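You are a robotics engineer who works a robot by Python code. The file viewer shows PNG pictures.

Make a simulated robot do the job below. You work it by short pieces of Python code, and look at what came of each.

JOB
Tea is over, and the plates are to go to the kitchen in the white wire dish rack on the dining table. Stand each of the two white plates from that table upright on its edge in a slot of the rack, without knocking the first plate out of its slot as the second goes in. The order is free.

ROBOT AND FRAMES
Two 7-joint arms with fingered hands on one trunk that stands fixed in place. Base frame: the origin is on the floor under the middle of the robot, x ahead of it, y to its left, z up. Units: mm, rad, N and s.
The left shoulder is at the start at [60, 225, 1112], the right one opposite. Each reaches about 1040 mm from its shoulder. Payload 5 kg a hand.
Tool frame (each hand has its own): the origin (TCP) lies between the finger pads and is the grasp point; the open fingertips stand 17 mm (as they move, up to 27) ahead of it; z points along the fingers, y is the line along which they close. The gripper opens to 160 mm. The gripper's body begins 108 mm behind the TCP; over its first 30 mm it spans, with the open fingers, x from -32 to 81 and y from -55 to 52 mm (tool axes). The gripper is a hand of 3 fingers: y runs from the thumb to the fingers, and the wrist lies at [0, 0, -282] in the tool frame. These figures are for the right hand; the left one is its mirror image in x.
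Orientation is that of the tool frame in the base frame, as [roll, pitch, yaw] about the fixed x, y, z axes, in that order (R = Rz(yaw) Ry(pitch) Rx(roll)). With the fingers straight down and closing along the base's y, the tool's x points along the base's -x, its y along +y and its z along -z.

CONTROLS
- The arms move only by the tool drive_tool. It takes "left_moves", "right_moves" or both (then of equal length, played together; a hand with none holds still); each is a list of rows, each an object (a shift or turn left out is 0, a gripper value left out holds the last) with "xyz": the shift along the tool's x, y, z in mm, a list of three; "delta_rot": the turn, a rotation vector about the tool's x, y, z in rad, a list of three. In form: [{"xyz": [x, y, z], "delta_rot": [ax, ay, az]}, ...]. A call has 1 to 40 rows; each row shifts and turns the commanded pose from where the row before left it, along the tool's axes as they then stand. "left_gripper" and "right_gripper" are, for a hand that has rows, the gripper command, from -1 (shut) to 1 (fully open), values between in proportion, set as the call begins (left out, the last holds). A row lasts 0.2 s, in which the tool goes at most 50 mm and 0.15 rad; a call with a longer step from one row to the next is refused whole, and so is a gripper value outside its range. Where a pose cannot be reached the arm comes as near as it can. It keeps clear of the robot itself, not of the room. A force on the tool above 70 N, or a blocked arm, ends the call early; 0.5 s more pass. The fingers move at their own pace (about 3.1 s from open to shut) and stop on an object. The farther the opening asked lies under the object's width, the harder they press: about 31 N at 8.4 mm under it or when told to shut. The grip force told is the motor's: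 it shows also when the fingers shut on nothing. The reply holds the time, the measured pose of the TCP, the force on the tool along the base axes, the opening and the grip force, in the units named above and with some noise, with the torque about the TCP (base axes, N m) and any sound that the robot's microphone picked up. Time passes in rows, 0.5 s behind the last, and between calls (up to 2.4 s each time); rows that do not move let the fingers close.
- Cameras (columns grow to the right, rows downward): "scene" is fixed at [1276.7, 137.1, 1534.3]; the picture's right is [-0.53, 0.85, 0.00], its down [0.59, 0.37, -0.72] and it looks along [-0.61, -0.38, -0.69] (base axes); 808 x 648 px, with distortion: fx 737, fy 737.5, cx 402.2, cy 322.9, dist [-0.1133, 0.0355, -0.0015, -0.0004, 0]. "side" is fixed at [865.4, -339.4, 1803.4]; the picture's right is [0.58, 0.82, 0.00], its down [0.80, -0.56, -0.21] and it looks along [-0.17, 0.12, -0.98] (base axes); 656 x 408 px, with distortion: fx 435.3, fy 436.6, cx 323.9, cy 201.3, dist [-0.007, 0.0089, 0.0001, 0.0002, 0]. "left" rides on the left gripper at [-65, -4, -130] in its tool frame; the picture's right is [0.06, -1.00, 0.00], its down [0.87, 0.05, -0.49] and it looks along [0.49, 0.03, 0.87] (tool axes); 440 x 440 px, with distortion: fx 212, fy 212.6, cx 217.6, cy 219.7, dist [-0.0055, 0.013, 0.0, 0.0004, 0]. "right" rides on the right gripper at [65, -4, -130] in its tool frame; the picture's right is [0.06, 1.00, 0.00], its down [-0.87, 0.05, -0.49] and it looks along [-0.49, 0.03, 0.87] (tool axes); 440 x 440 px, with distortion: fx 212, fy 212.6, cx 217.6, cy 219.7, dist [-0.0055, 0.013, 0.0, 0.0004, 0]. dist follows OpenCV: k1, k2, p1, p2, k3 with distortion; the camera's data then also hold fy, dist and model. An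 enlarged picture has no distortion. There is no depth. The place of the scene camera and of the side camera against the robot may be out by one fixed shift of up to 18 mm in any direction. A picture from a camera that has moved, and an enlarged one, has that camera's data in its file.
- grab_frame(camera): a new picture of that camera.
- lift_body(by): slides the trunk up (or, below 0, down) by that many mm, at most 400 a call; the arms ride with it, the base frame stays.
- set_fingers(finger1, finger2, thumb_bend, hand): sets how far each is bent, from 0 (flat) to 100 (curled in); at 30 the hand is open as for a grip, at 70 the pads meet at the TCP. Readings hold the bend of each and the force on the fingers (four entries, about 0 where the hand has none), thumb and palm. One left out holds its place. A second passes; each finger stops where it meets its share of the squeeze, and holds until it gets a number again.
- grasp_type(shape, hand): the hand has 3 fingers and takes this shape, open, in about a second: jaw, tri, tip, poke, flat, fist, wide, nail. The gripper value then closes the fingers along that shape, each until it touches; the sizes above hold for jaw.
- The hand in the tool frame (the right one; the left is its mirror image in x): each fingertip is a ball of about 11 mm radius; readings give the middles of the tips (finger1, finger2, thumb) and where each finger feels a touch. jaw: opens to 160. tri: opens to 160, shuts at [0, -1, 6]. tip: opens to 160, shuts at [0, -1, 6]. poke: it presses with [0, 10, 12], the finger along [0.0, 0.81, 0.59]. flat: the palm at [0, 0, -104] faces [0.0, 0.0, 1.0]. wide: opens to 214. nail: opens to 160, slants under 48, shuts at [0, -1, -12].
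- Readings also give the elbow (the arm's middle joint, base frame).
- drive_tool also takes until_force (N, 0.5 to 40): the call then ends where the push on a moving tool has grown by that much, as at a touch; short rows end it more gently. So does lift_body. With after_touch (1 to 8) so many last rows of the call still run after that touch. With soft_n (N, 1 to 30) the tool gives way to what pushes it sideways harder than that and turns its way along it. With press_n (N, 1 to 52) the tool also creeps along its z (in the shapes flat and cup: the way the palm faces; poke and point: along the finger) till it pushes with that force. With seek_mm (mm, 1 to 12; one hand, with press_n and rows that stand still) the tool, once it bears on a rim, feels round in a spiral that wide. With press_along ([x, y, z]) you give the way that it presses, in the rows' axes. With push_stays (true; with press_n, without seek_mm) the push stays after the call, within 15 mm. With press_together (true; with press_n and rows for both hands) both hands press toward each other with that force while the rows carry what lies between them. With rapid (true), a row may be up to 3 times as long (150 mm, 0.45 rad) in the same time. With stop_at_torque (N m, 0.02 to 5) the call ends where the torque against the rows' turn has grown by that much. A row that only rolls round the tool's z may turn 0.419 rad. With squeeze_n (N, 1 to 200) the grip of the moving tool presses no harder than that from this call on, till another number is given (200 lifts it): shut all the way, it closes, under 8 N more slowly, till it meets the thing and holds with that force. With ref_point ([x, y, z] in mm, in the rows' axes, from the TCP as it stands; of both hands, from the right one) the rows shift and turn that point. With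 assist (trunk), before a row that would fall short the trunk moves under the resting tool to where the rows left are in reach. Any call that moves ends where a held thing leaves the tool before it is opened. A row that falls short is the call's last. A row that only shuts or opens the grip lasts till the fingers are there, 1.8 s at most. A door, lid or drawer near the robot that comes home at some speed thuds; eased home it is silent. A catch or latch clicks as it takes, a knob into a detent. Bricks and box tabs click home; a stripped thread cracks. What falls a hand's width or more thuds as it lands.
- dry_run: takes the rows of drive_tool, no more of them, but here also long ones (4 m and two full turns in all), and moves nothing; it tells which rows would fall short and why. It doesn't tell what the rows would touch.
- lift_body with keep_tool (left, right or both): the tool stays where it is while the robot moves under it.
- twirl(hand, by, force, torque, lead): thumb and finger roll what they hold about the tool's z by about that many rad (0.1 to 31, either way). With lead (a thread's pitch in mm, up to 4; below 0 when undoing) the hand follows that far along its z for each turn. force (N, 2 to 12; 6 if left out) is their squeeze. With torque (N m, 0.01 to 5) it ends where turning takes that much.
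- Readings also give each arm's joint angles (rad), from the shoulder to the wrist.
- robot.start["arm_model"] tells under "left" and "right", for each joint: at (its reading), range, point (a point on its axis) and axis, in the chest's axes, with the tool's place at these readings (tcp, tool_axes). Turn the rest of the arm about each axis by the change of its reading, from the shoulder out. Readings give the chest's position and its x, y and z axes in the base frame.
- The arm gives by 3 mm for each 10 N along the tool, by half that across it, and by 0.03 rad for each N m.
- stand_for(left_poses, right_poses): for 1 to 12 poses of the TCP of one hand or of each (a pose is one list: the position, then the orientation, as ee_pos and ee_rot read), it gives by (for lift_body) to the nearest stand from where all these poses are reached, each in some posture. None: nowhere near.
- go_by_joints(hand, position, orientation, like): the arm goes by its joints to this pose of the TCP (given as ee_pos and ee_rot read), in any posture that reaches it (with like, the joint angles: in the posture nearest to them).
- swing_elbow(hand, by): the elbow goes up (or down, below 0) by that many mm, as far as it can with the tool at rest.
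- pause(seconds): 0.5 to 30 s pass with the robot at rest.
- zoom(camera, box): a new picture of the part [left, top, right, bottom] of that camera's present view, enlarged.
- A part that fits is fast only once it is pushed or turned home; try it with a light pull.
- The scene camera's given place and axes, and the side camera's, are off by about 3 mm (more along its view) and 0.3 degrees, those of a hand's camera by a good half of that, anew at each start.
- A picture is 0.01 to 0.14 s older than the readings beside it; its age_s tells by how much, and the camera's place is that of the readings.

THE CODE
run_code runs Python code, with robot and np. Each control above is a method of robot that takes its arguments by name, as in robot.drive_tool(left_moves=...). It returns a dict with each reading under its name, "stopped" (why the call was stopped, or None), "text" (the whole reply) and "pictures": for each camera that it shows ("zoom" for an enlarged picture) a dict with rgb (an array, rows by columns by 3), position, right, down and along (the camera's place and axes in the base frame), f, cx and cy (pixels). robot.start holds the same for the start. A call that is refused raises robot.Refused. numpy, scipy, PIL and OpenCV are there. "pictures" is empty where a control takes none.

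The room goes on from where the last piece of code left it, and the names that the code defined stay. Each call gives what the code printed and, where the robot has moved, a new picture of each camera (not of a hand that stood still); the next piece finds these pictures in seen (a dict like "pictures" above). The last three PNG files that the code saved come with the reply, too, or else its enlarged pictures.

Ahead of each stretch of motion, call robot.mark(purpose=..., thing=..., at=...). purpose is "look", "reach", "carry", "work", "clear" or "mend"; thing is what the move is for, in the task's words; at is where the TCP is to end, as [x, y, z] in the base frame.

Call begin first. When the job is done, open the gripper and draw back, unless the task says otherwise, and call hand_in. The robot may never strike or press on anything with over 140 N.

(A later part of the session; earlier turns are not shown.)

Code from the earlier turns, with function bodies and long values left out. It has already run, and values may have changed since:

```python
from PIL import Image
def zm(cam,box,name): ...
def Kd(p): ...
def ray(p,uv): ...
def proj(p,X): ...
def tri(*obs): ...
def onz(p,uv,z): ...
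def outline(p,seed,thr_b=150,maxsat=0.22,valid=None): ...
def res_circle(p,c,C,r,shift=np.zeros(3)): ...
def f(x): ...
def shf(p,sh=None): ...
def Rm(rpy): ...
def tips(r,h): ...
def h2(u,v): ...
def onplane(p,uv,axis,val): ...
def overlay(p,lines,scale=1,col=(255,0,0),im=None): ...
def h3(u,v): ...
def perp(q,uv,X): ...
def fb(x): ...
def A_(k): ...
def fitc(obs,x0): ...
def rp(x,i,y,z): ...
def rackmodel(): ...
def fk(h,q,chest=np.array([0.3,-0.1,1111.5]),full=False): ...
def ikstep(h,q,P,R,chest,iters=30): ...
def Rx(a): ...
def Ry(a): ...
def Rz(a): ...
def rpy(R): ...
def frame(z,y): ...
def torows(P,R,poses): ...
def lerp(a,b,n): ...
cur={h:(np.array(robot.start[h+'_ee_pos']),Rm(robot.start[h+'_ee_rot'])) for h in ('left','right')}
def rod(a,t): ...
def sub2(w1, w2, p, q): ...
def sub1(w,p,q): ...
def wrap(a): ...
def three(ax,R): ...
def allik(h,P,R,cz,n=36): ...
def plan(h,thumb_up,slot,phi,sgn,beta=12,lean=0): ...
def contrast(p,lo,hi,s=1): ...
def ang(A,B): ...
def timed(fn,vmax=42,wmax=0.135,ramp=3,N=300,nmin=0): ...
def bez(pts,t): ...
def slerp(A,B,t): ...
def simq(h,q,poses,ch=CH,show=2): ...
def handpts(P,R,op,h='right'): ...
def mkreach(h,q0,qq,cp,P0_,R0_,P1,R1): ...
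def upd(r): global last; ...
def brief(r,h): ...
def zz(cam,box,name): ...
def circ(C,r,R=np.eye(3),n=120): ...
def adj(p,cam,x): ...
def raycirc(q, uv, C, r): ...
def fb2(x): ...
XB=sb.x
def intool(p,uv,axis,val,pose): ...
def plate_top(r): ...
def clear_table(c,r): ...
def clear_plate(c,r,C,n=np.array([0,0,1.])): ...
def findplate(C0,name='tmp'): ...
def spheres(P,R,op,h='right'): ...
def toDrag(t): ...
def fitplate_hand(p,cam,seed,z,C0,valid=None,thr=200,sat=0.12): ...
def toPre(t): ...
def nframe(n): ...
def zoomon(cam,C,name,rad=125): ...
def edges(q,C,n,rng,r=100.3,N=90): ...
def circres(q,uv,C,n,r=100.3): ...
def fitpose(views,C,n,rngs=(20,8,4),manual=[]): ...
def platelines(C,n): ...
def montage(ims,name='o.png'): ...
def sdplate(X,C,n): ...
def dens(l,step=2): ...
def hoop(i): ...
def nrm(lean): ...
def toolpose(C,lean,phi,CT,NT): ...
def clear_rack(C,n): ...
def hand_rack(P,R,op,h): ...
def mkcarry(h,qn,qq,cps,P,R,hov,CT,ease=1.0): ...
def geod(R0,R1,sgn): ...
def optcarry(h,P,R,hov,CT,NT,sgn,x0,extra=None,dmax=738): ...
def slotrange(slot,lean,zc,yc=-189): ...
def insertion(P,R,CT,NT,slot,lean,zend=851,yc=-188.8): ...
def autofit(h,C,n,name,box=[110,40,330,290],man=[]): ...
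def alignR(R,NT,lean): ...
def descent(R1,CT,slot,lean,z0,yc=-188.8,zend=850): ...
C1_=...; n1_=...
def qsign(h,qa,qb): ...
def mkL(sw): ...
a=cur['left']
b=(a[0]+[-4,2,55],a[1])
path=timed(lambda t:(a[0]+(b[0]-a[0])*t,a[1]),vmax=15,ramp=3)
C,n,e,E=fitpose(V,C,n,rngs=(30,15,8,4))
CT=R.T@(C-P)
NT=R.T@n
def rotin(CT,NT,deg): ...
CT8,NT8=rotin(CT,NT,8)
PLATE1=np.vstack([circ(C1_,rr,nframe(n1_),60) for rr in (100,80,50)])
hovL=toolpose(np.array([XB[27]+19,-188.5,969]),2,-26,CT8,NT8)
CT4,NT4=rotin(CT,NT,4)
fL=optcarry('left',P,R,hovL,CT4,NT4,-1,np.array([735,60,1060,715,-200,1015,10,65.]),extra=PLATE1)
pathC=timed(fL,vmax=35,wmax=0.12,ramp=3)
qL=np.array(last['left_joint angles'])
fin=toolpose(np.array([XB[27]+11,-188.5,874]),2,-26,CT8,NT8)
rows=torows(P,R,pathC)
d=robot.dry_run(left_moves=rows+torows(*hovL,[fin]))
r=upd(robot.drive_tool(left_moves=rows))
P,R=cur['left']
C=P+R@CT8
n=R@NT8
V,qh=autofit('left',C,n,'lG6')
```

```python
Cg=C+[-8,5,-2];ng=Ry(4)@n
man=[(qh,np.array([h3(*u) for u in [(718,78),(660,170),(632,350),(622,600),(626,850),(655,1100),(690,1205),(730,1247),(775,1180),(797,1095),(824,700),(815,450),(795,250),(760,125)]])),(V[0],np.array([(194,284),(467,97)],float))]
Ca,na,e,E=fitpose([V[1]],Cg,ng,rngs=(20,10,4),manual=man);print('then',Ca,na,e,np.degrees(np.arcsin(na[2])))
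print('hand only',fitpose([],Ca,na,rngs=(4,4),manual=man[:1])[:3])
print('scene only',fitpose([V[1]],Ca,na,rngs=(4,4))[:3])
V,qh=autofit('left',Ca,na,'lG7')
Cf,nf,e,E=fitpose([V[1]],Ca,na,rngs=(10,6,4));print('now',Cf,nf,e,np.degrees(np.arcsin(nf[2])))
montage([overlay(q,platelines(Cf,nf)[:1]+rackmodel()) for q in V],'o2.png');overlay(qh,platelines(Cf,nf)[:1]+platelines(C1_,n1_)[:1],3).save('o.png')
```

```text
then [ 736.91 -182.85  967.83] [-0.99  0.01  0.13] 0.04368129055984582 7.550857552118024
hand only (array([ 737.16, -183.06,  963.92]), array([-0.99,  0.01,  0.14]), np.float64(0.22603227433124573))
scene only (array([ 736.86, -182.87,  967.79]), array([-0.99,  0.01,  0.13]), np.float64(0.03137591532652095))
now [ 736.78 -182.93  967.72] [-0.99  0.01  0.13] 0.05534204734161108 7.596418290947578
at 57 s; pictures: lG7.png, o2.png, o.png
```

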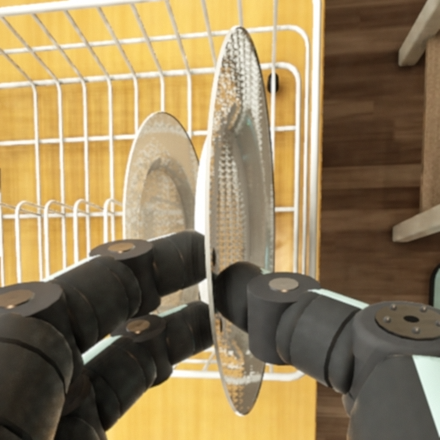

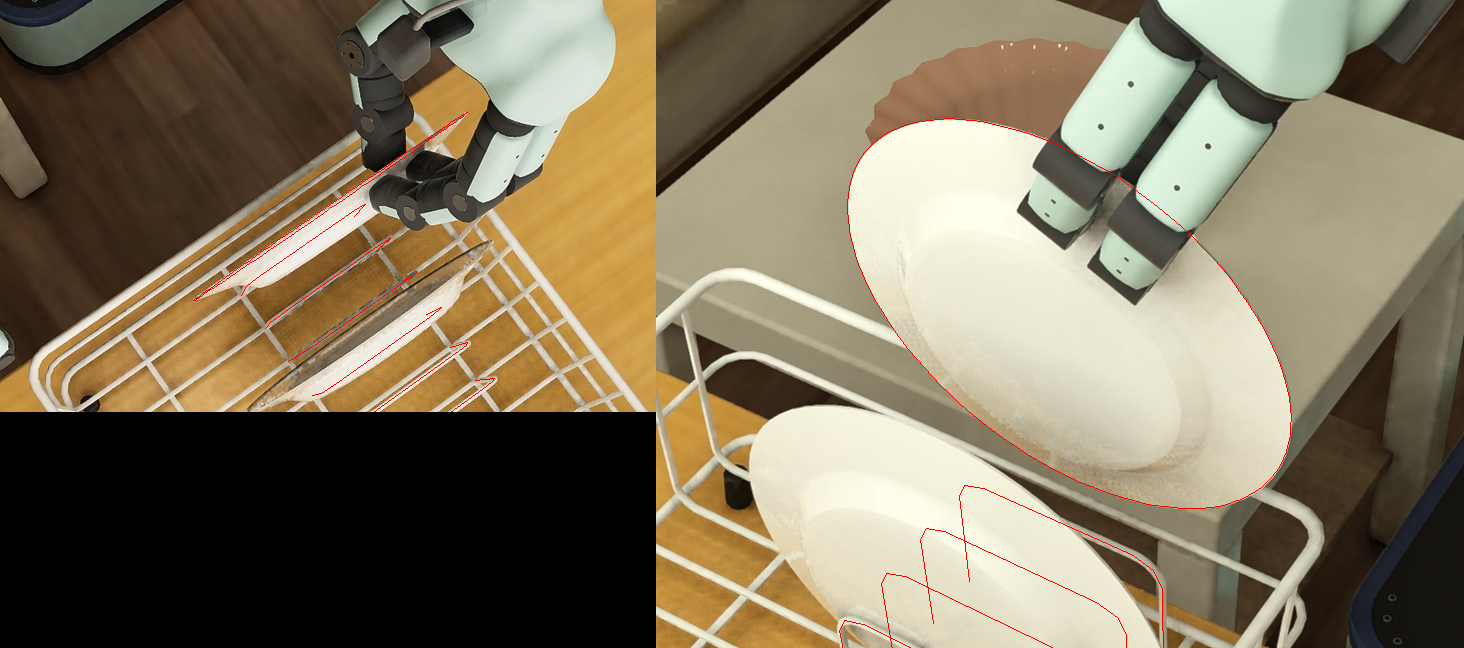

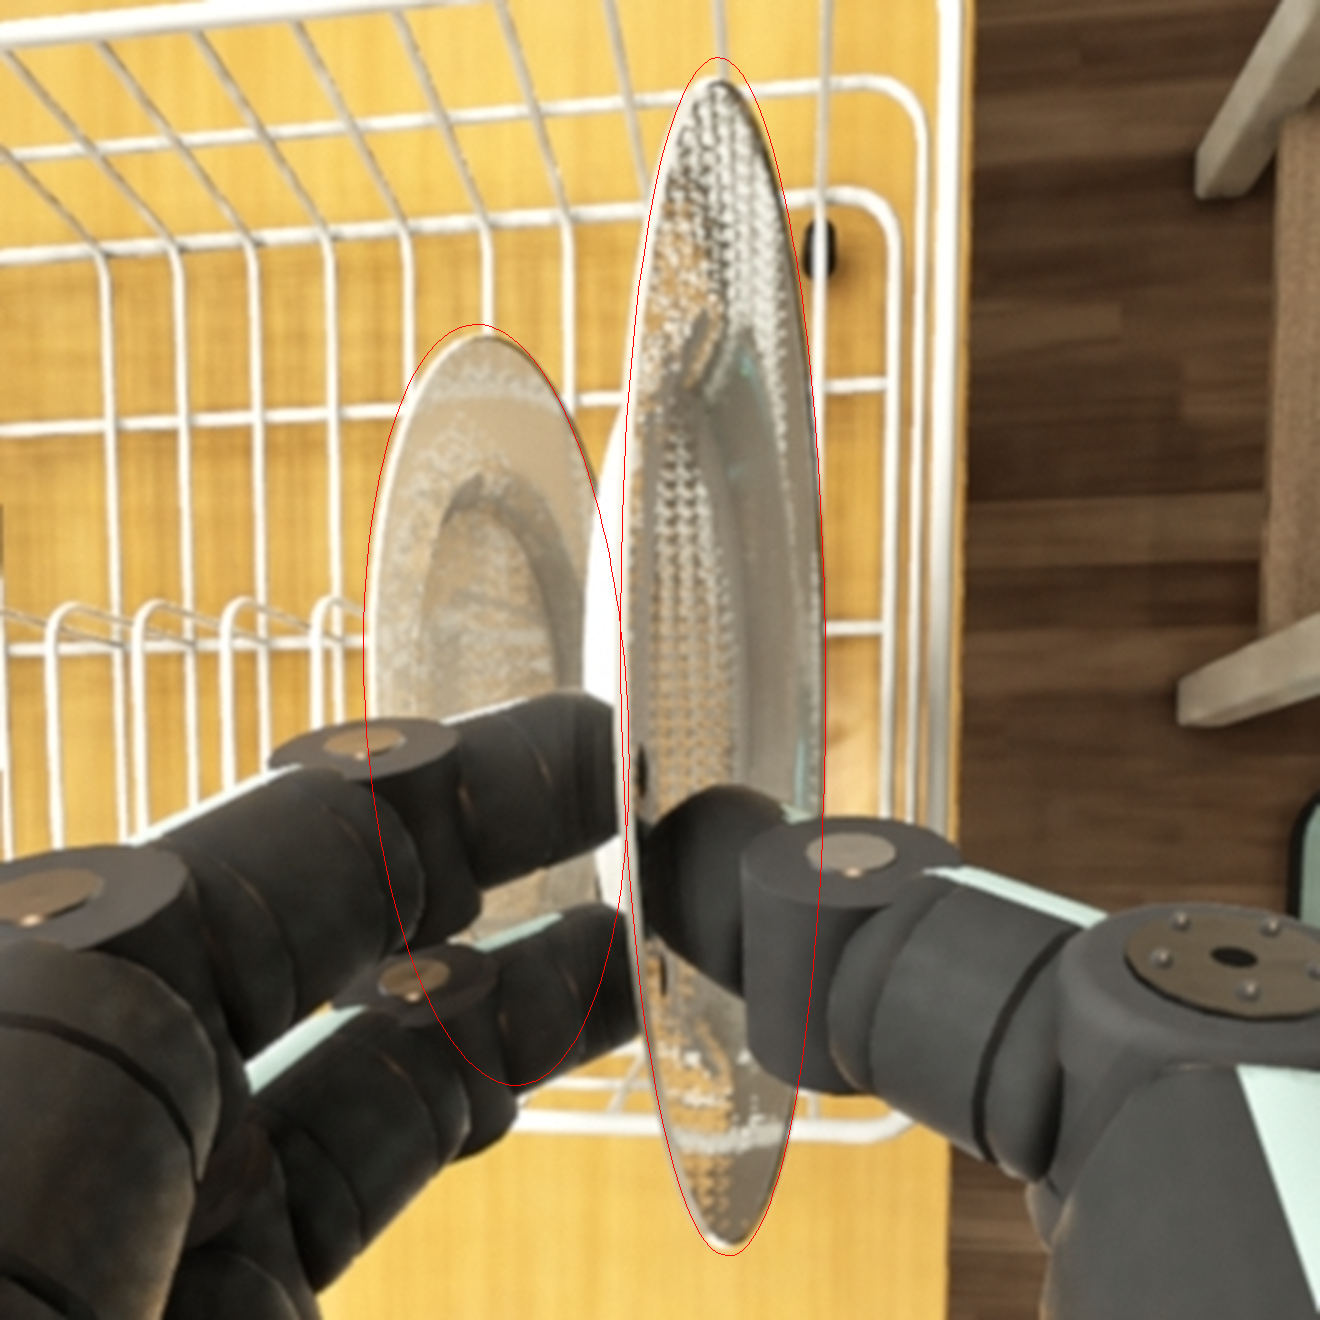

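```python
P,R=cur['left'];CT=R.T@(Cf-P);NT=R.T@nf;print(CT,np.degrees(np.arcsin(NT[2])))
LEAN=2;R1=alignR(R,NT,LEAN);YC=-190.3
zk=[945,930,915,900,885,870,858];xk=[np.mean(slotrange(0,LEAN,z_))+0.3 for z_ in zk];xk[0]=xk[1]+1.5;print(xk)
pathI=[]
for s,z in ((0.12,967),(0.38,965.5),(0.66,963),(0.88,959.5),(1,955)):
    Rr=slerp(R,R1,s);Cc=Cf+(np.array([xk[0],YC,0])-Cf)*s;Cc[2]=z;pathI.append((Cc-Rr@CT,Rr))
z=955
while z>866:
    z-=5.0 if z>886 else 3.0 if z>881 else 1.8
    pathI.append((np.array([np.interp(z,zk[::-1],xk[::-1]),YC,z])-R1@CT,R1))
print(len(pathI),[(round((p+r_@CT)[2]),round(float(clear_rack(p+r_@CT,r_@NT))+1,1),round(clear_plate(*spheres(p,r_,3,'left'),C1_,n1_).min())) for p,r_ in pathI])
rows=torows(P,R,pathI);d=robot.dry_run(left_moves=rows);print(d['text'])
if 'every row is in reach' in d['text']:
    r=upd(robot.drive_tool(left_moves=rows,until_force=3.5));brief(r,'left')
    P,R=cur['left'];C=P+R@CT;n=R@NT;print(C,n)
    V,qh=autofit('left',C,n,'lG8')
    Cf,nf,e,E=fitpose([V[1]],C,n,rngs=(10,6,4));print(Cf,nf,e,'lean',np.degrees(np.arcsin(nf[2])))
    montage([overlay(q,platelines(Cf,nf)[:1]+platelines(C1_,n1_)[:1]+rackmodel()[:2]) for q in V],'o2.png');overlay(qh,platelines(Cf,nf)[:1]+rackmodel()[:2],2).save('o.png')
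```

```text
[  4.93 -25.94  82.24] -14.021132324497142
[np.float64(747.9184983559968), np.float64(746.4184983559968), np.float64(742.1684983559968), np.float64(737.9184983559968), np.float64(737.1684983559968), np.float64(736.4184983559968), np.float64(735.4184983559968)]
29 [(967, 18.6, 75), (966, 16.5, 74), (963, 14.8, 71), (960, 13.9, 68), (955, 12.8, 64), (950, 10.9, 61), (945, 10.7, 57), (940, 10.3, 54), (935, 9.9, 51), (930, 8.8, 48), (925, 8.6, 47), (920, 6.6, 46), (915, 4.1, 43), (910, 2.3, 40), (905, 2.5, 37), (900, 3.3, 35), (895, 3.4, 33), (890, 3.5, 31), (885, 3.5, 29), (882, 3.5, 28), (879, 3.5, 27), (877, 3.5, 26), (875, 3.5, 26), (874, 3.5, 26), (872, 3.5, 26), (870, 3.5, 25), (868, 3.5, 25), (866, 3.6, 25), (865, 3.6, 25)]
every row is in reach
left fingertips at the last pose, as now bent (base frame): [[751.0, -172.0, 946.0], [750.0, -145.0, 933.0], [732.0, -159.0, 937.0]]
t 62.3 stopped stopped in row 26 (left hand): the force on the tool changed by as much as was asked; the commanded pose now lies on the row's line, as far along as the tool got
time_s: 62.3
left_ee_pos: [743.3, -157.0, 953.4]
left_ee_rot: [2.927, 0.435, 1.546]
left_contact_force: [-0.1, 0.6, -0.6]
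left_wrist_torque: [0.02, -0.08, 0.03]
left_width: 1.7
left_finger_force: 30.5
left_shape: jaw
left_bend: [71.0, 72.0, 69.0]
left_finger forces: [12.2, 14.0, 0.0, 0.0, 26.0, 0.0]
left_fingertips: [[-14.9, 7.2, 4.6], [15.2, 5.9, 5.4], [0.1, -11.7, 2.6]]
left_touch: [[-14.9, 0.1, 5.3], [14.4, -1.1, 5.0], [0.1, -3.1, 3.0]]
left_joint angles: [-0.03, 1.241, 0.895, 1.091, -1.356, 1.161, 0.599]
left_elbow: [448.2, 222.6, 1226.3]
left joints allow a turn about the tool's z of: [3.491, -2.443]
trunk travel left (down, up): [-499.0, 91.0]
chest position: [0.4, 1.1, 1109.7]
chest axes: [[1.0, 0.0, -0.0002], [0.0, 1.0, 0.0], [0.0002, 0.0, 1.0]]
stopped in row 26 (left hand): the force on the tool changed by as much as was asked; the commanded pose now lies on the row's line, as far along as the tool got
[ 734.68 -188.52  873.45] [-1.    0.    0.04]
[ 736.04 -188.18  874.17] [-1.   -0.    0.04] 0.03153564819186272 lean 2.5581242111726636
at 62 s; pictures: scene, left, side, lG8.png, o2.png, o.png
```

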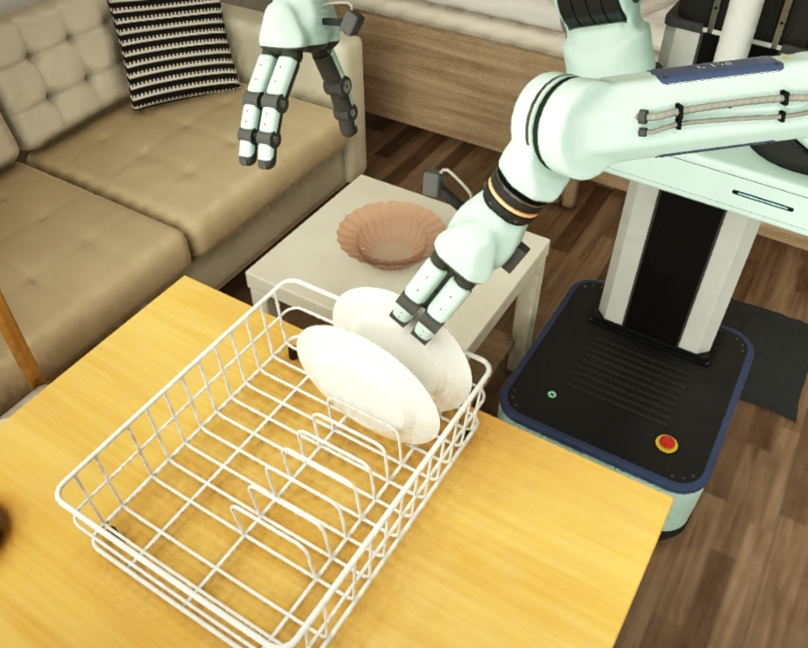

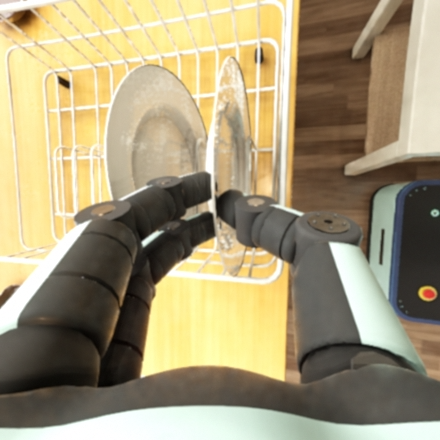

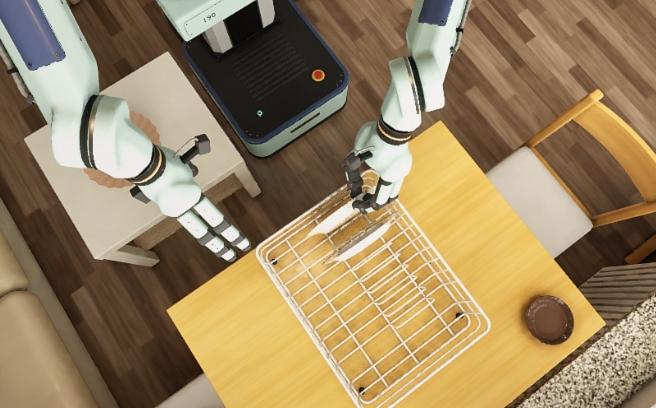

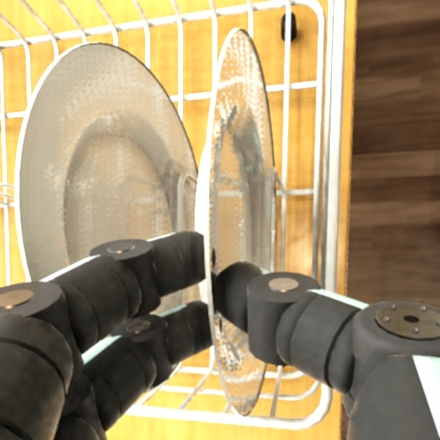

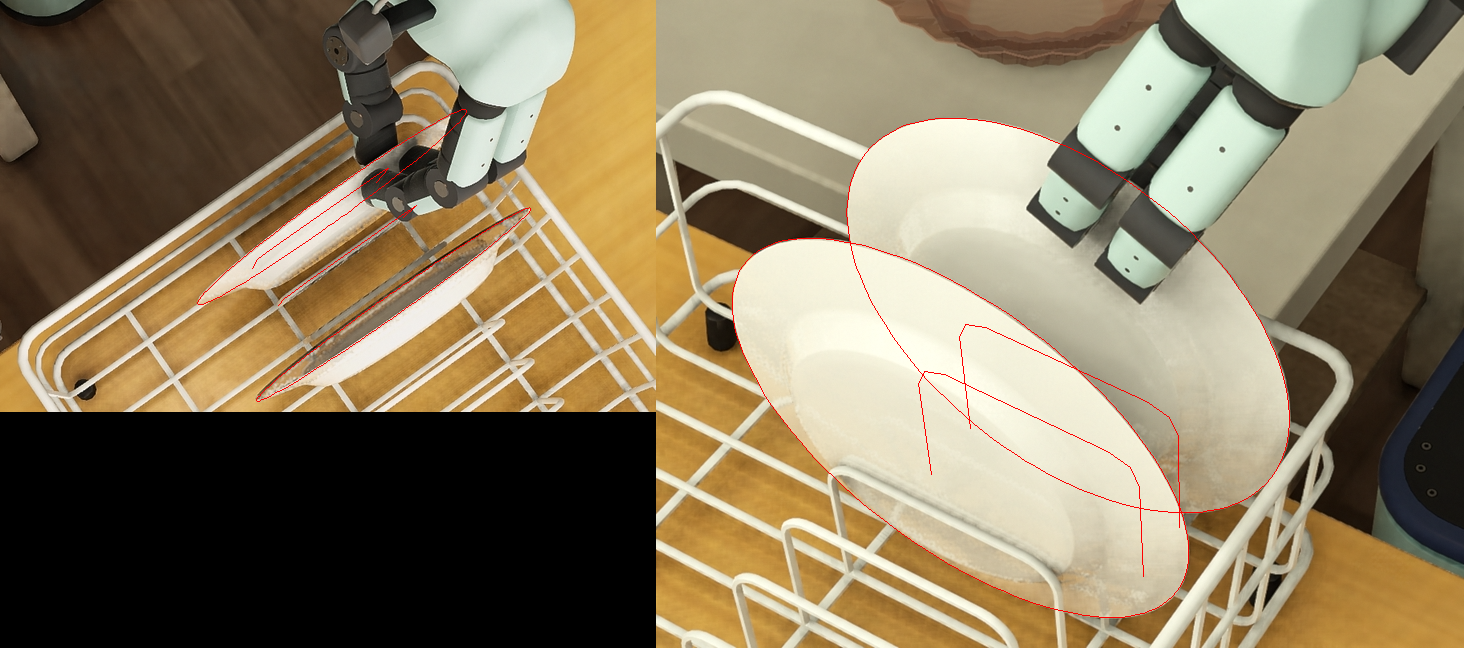

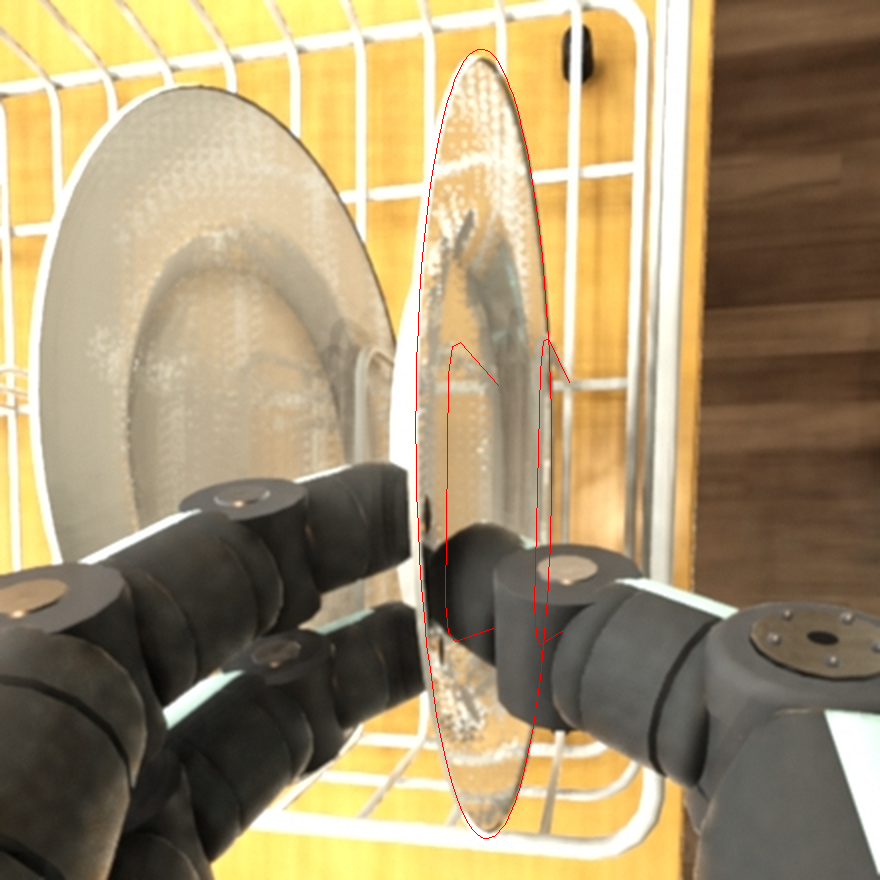

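```python
print([round(float(clear_plate(*spheres(P,R,op,'left'),C1_,n1_).min()),1) for op in (3,30,46,55)])
robot.mark(purpose='clear',thing='left white plate, standing in the rack',at=[610.,20.,1060.])
r=upd(robot.drive_tool(left_moves=[{'xyz':[0,0,0]}]*2,left_gripper=-0.40));brief(r,'left')
V,qh=autofit('left',Cf,nf,'lG9')
C2_,n2_,e,E=fitpose([V[1]],Cf+[7,-2,-1],Ry(4.5)@nf,rngs=(16,10,6,4));print(C2_,n2_,e,'lean',np.degrees(np.arcsin(n2_[2])))
montage([overlay(q,platelines(C2_,n2_)[:1]+platelines(C1_,n1_)[:1]) for q in V]+[overlay(qh,platelines(C2_,n2_)[:1],1)])
```

```text
[26.8, 19.6, 16.3, 14.9]
t 64.2 stopped None
time_s: 64.2
left_ee_pos: [743.5, -157.1, 953.2]
left_ee_rot: [2.927, 0.435, 1.546]
left_contact_force: [-0.4, -1.0, -0.3]
left_mean force: [0.29, -0.09, 0.14]
left_wrist_torque: [-0.01, 0.01, 0.0]
left_width: 48.0
left_finger_force: 0.0
left_shape: jaw
left_bend: [58.0, 58.0, 58.0]
left_finger forces: [0.0, 0.0, 0.0, 0.0, 0.0, 0.1]
left_fingertips: [[-15.2, 34.4, 6.1], [15.3, 34.2, 5.2], [0.2, -35.3, 5.4]]
left_joint angles: [-0.031, 1.241, 0.895, 1.089, -1.356, 1.161, 0.597]
left_elbow: [448.2, 222.6, 1226.3]
left joints allow a turn about the tool's z of: [3.491, -2.443]
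trunk travel left (down, up): [-499.0, 91.0]
chest position: [0.3, 1.0, 1109.8]
chest axes: [[1.0, 0.0, -0.0001], [0.0, 1.0, 0.0001], [0.0001, -0.0001, 1.0]]
[ 744.33 -188.46  873.63] [-0.99 -0.    0.13] 0.1824846271932259 lean 7.326677633465688
at 64 s; pictures: scene, left, side, lG9.png, o.png
```

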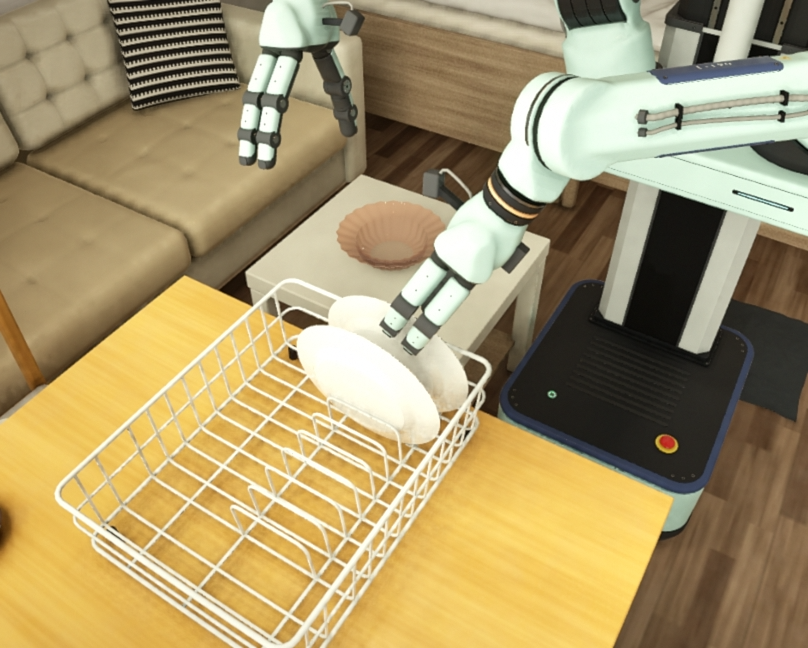

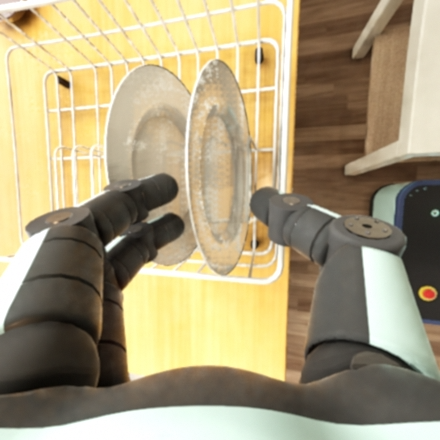

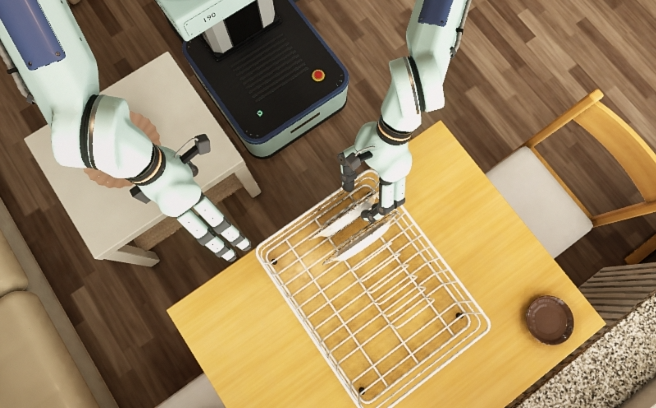

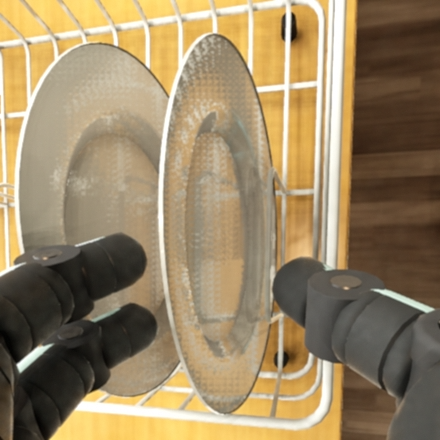

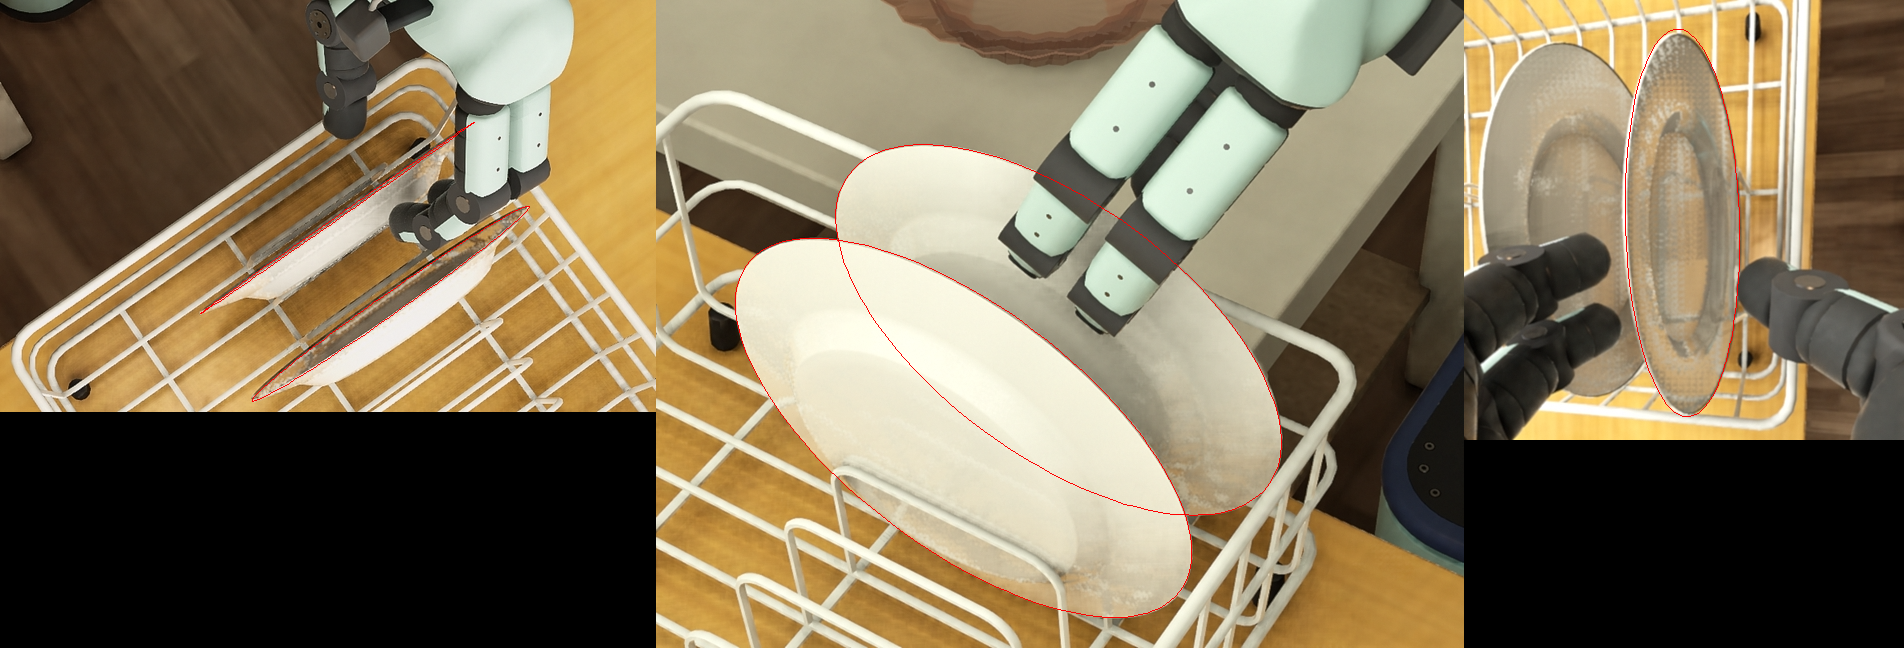

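```python
P,R=cur['left'];Pm=P+[4,30,68];Pend=np.array([620.,0,1060])
p1=timed(lambda t:(P+(Pm-P)*t,R),vmax=24,ramp=2)
print([(round(float(clear_plate(*spheres(p,r_,48,'left'),C2_,n2_).min())),round(float(clear_plate(*spheres(p,r_,48,'left'),C1_,n1_).min()))) for p,r_ in [(P,R)]+p1])
p2=timed(lambda t:(bez([Pm,Pm+[-15,45,40],Pend],t),R),vmax=32,ramp=2)
print([round(float(min(clear_plate(*spheres(p,r_,160,'left'),C2_,n2_).min(),clear_plate(*spheres(p,r_,160,'left'),C1_,n1_).min()))) for p,r_ in p2])
d=robot.dry_run(left_moves=torows(P,R,p1+p2));print(d['text'])
if 'every row is in reach' in d['text']:
    robot.mark(purpose='clear',thing='left white plate, standing in the rack',at=[float(v) for v in Pend])
    r=upd(robot.drive_tool(left_moves=torows(P,R,p1)));print(r['stopped'],r['left_ee_pos'])
    if r['stopped'] is None:
        r=upd(robot.drive_tool(left_moves=torows(Pm,R,p2),left_gripper=1));brief(r,'left')
```

```text
[(7, 16), (8, 19), (11, 24), (23, 31), (38, 44), (48, 55), (53, 60)]
[75, 89, 108, 124, 135, 149, 160, 166]
every row is in reach
left fingertips at the last pose, as now bent (base frame): [[654.0, -14.0, 1068.0], [655.0, 13.0, 1056.0], [586.0, -5.0, 1049.0]]
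None [748.9, -126.4, 1020.8]
t 67.9 stopped None
time_s: 67.9
left_ee_pos: [618.6, 0.8, 1060.4]
left_ee_rot: [2.925, 0.435, 1.546]
left_contact_force: [-0.2, -0.4, 0.1]
left_wrist_torque: [-0.01, 0.02, -0.01]
left_width: 159.9
left_finger_force: 0.0
left_shape: jaw
left_bend: [30.0, 30.0, 30.0]
left_finger forces: [0.1, 0.0, 0.1, 0.0, 0.0, 0.0]
left_fingertips: [[-15.4, 90.5, 6.5], [14.6, 91.1, 6.0], [0.6, -92.1, 4.8]]
left_joint angles: [0.407, 0.782, 1.115, 1.73, -1.213, 1.112, 0.703]
left_elbow: [346.4, 400.0, 1339.1]
left joints allow a turn about the tool's z of: [3.665, -4.712]
trunk travel left (down, up): [-499.0, 91.0]
chest position: [0.4, 1.0, 1109.8]
chest axes: [[1.0, 0.0, -0.0002], [0.0, 1.0, 0.0001], [0.0002, -0.0001, 1.0]]
at 68 s; pictures: scene, left, side
```

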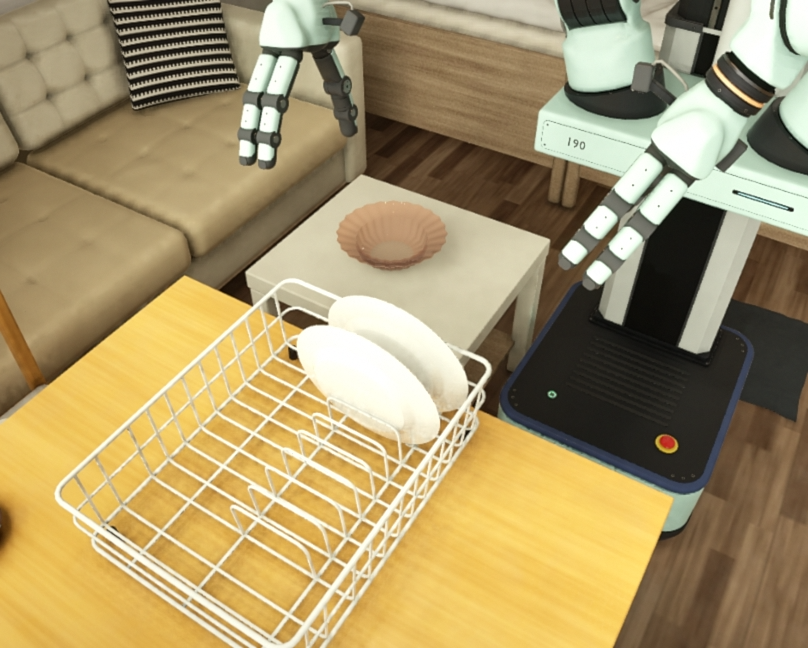

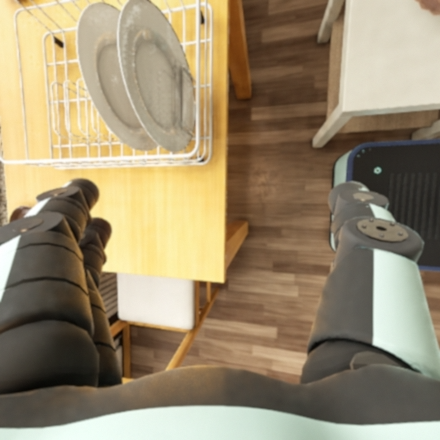

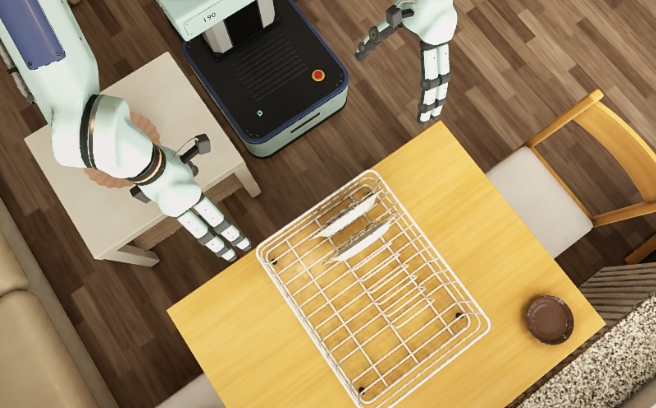

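```python
Cm=(C1_+C2_)/2
V=[zoomon('side',Cm,'f1',150),zoomon('scene',Cm,'f2',160)]
for nm,C_,n_ in (('right plate',C1_,n1_),('left plate',C2_,n2_)):
    c,n,e,E=fitpose([V[1]],C_,n_,rngs=(6,4));print(nm,c,'moved',np.linalg.norm(c-C_).round(1),'lean',np.degrees(np.arcsin(n[2])).round(1),'lower edge x',(c[0]-100.3*n[2]).round(1))
print('hoop feet x',[round(XB[27]+XB[28]*i,1) for i in range(4)])
montage([overlay(V[0],rackmodel()),Image.fromarray(V[1]['rgb'])])
```

```text
right plate [ 804.7  -192.49  873.16] moved 0.6 lean 6.8 lower edge x 792.7
left plate [ 744.36 -188.56  873.68] moved 0.1 lean 7.3 lower edge x 731.6
hoop feet x [np.float64(725.4), np.float64(755.4), np.float64(785.3), np.float64(815.3)]
at 68 s; pictures: o.png
```

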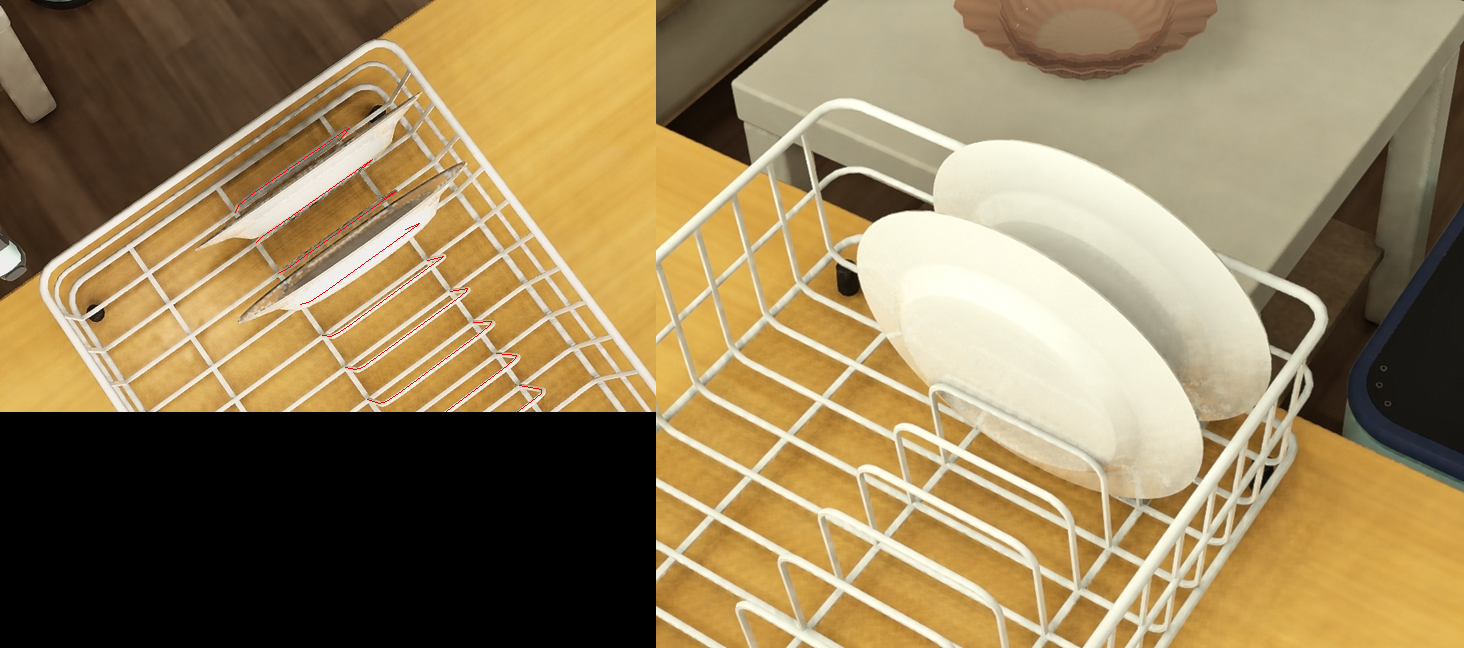

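Request:
hand_in()

```text
Handed in.
```

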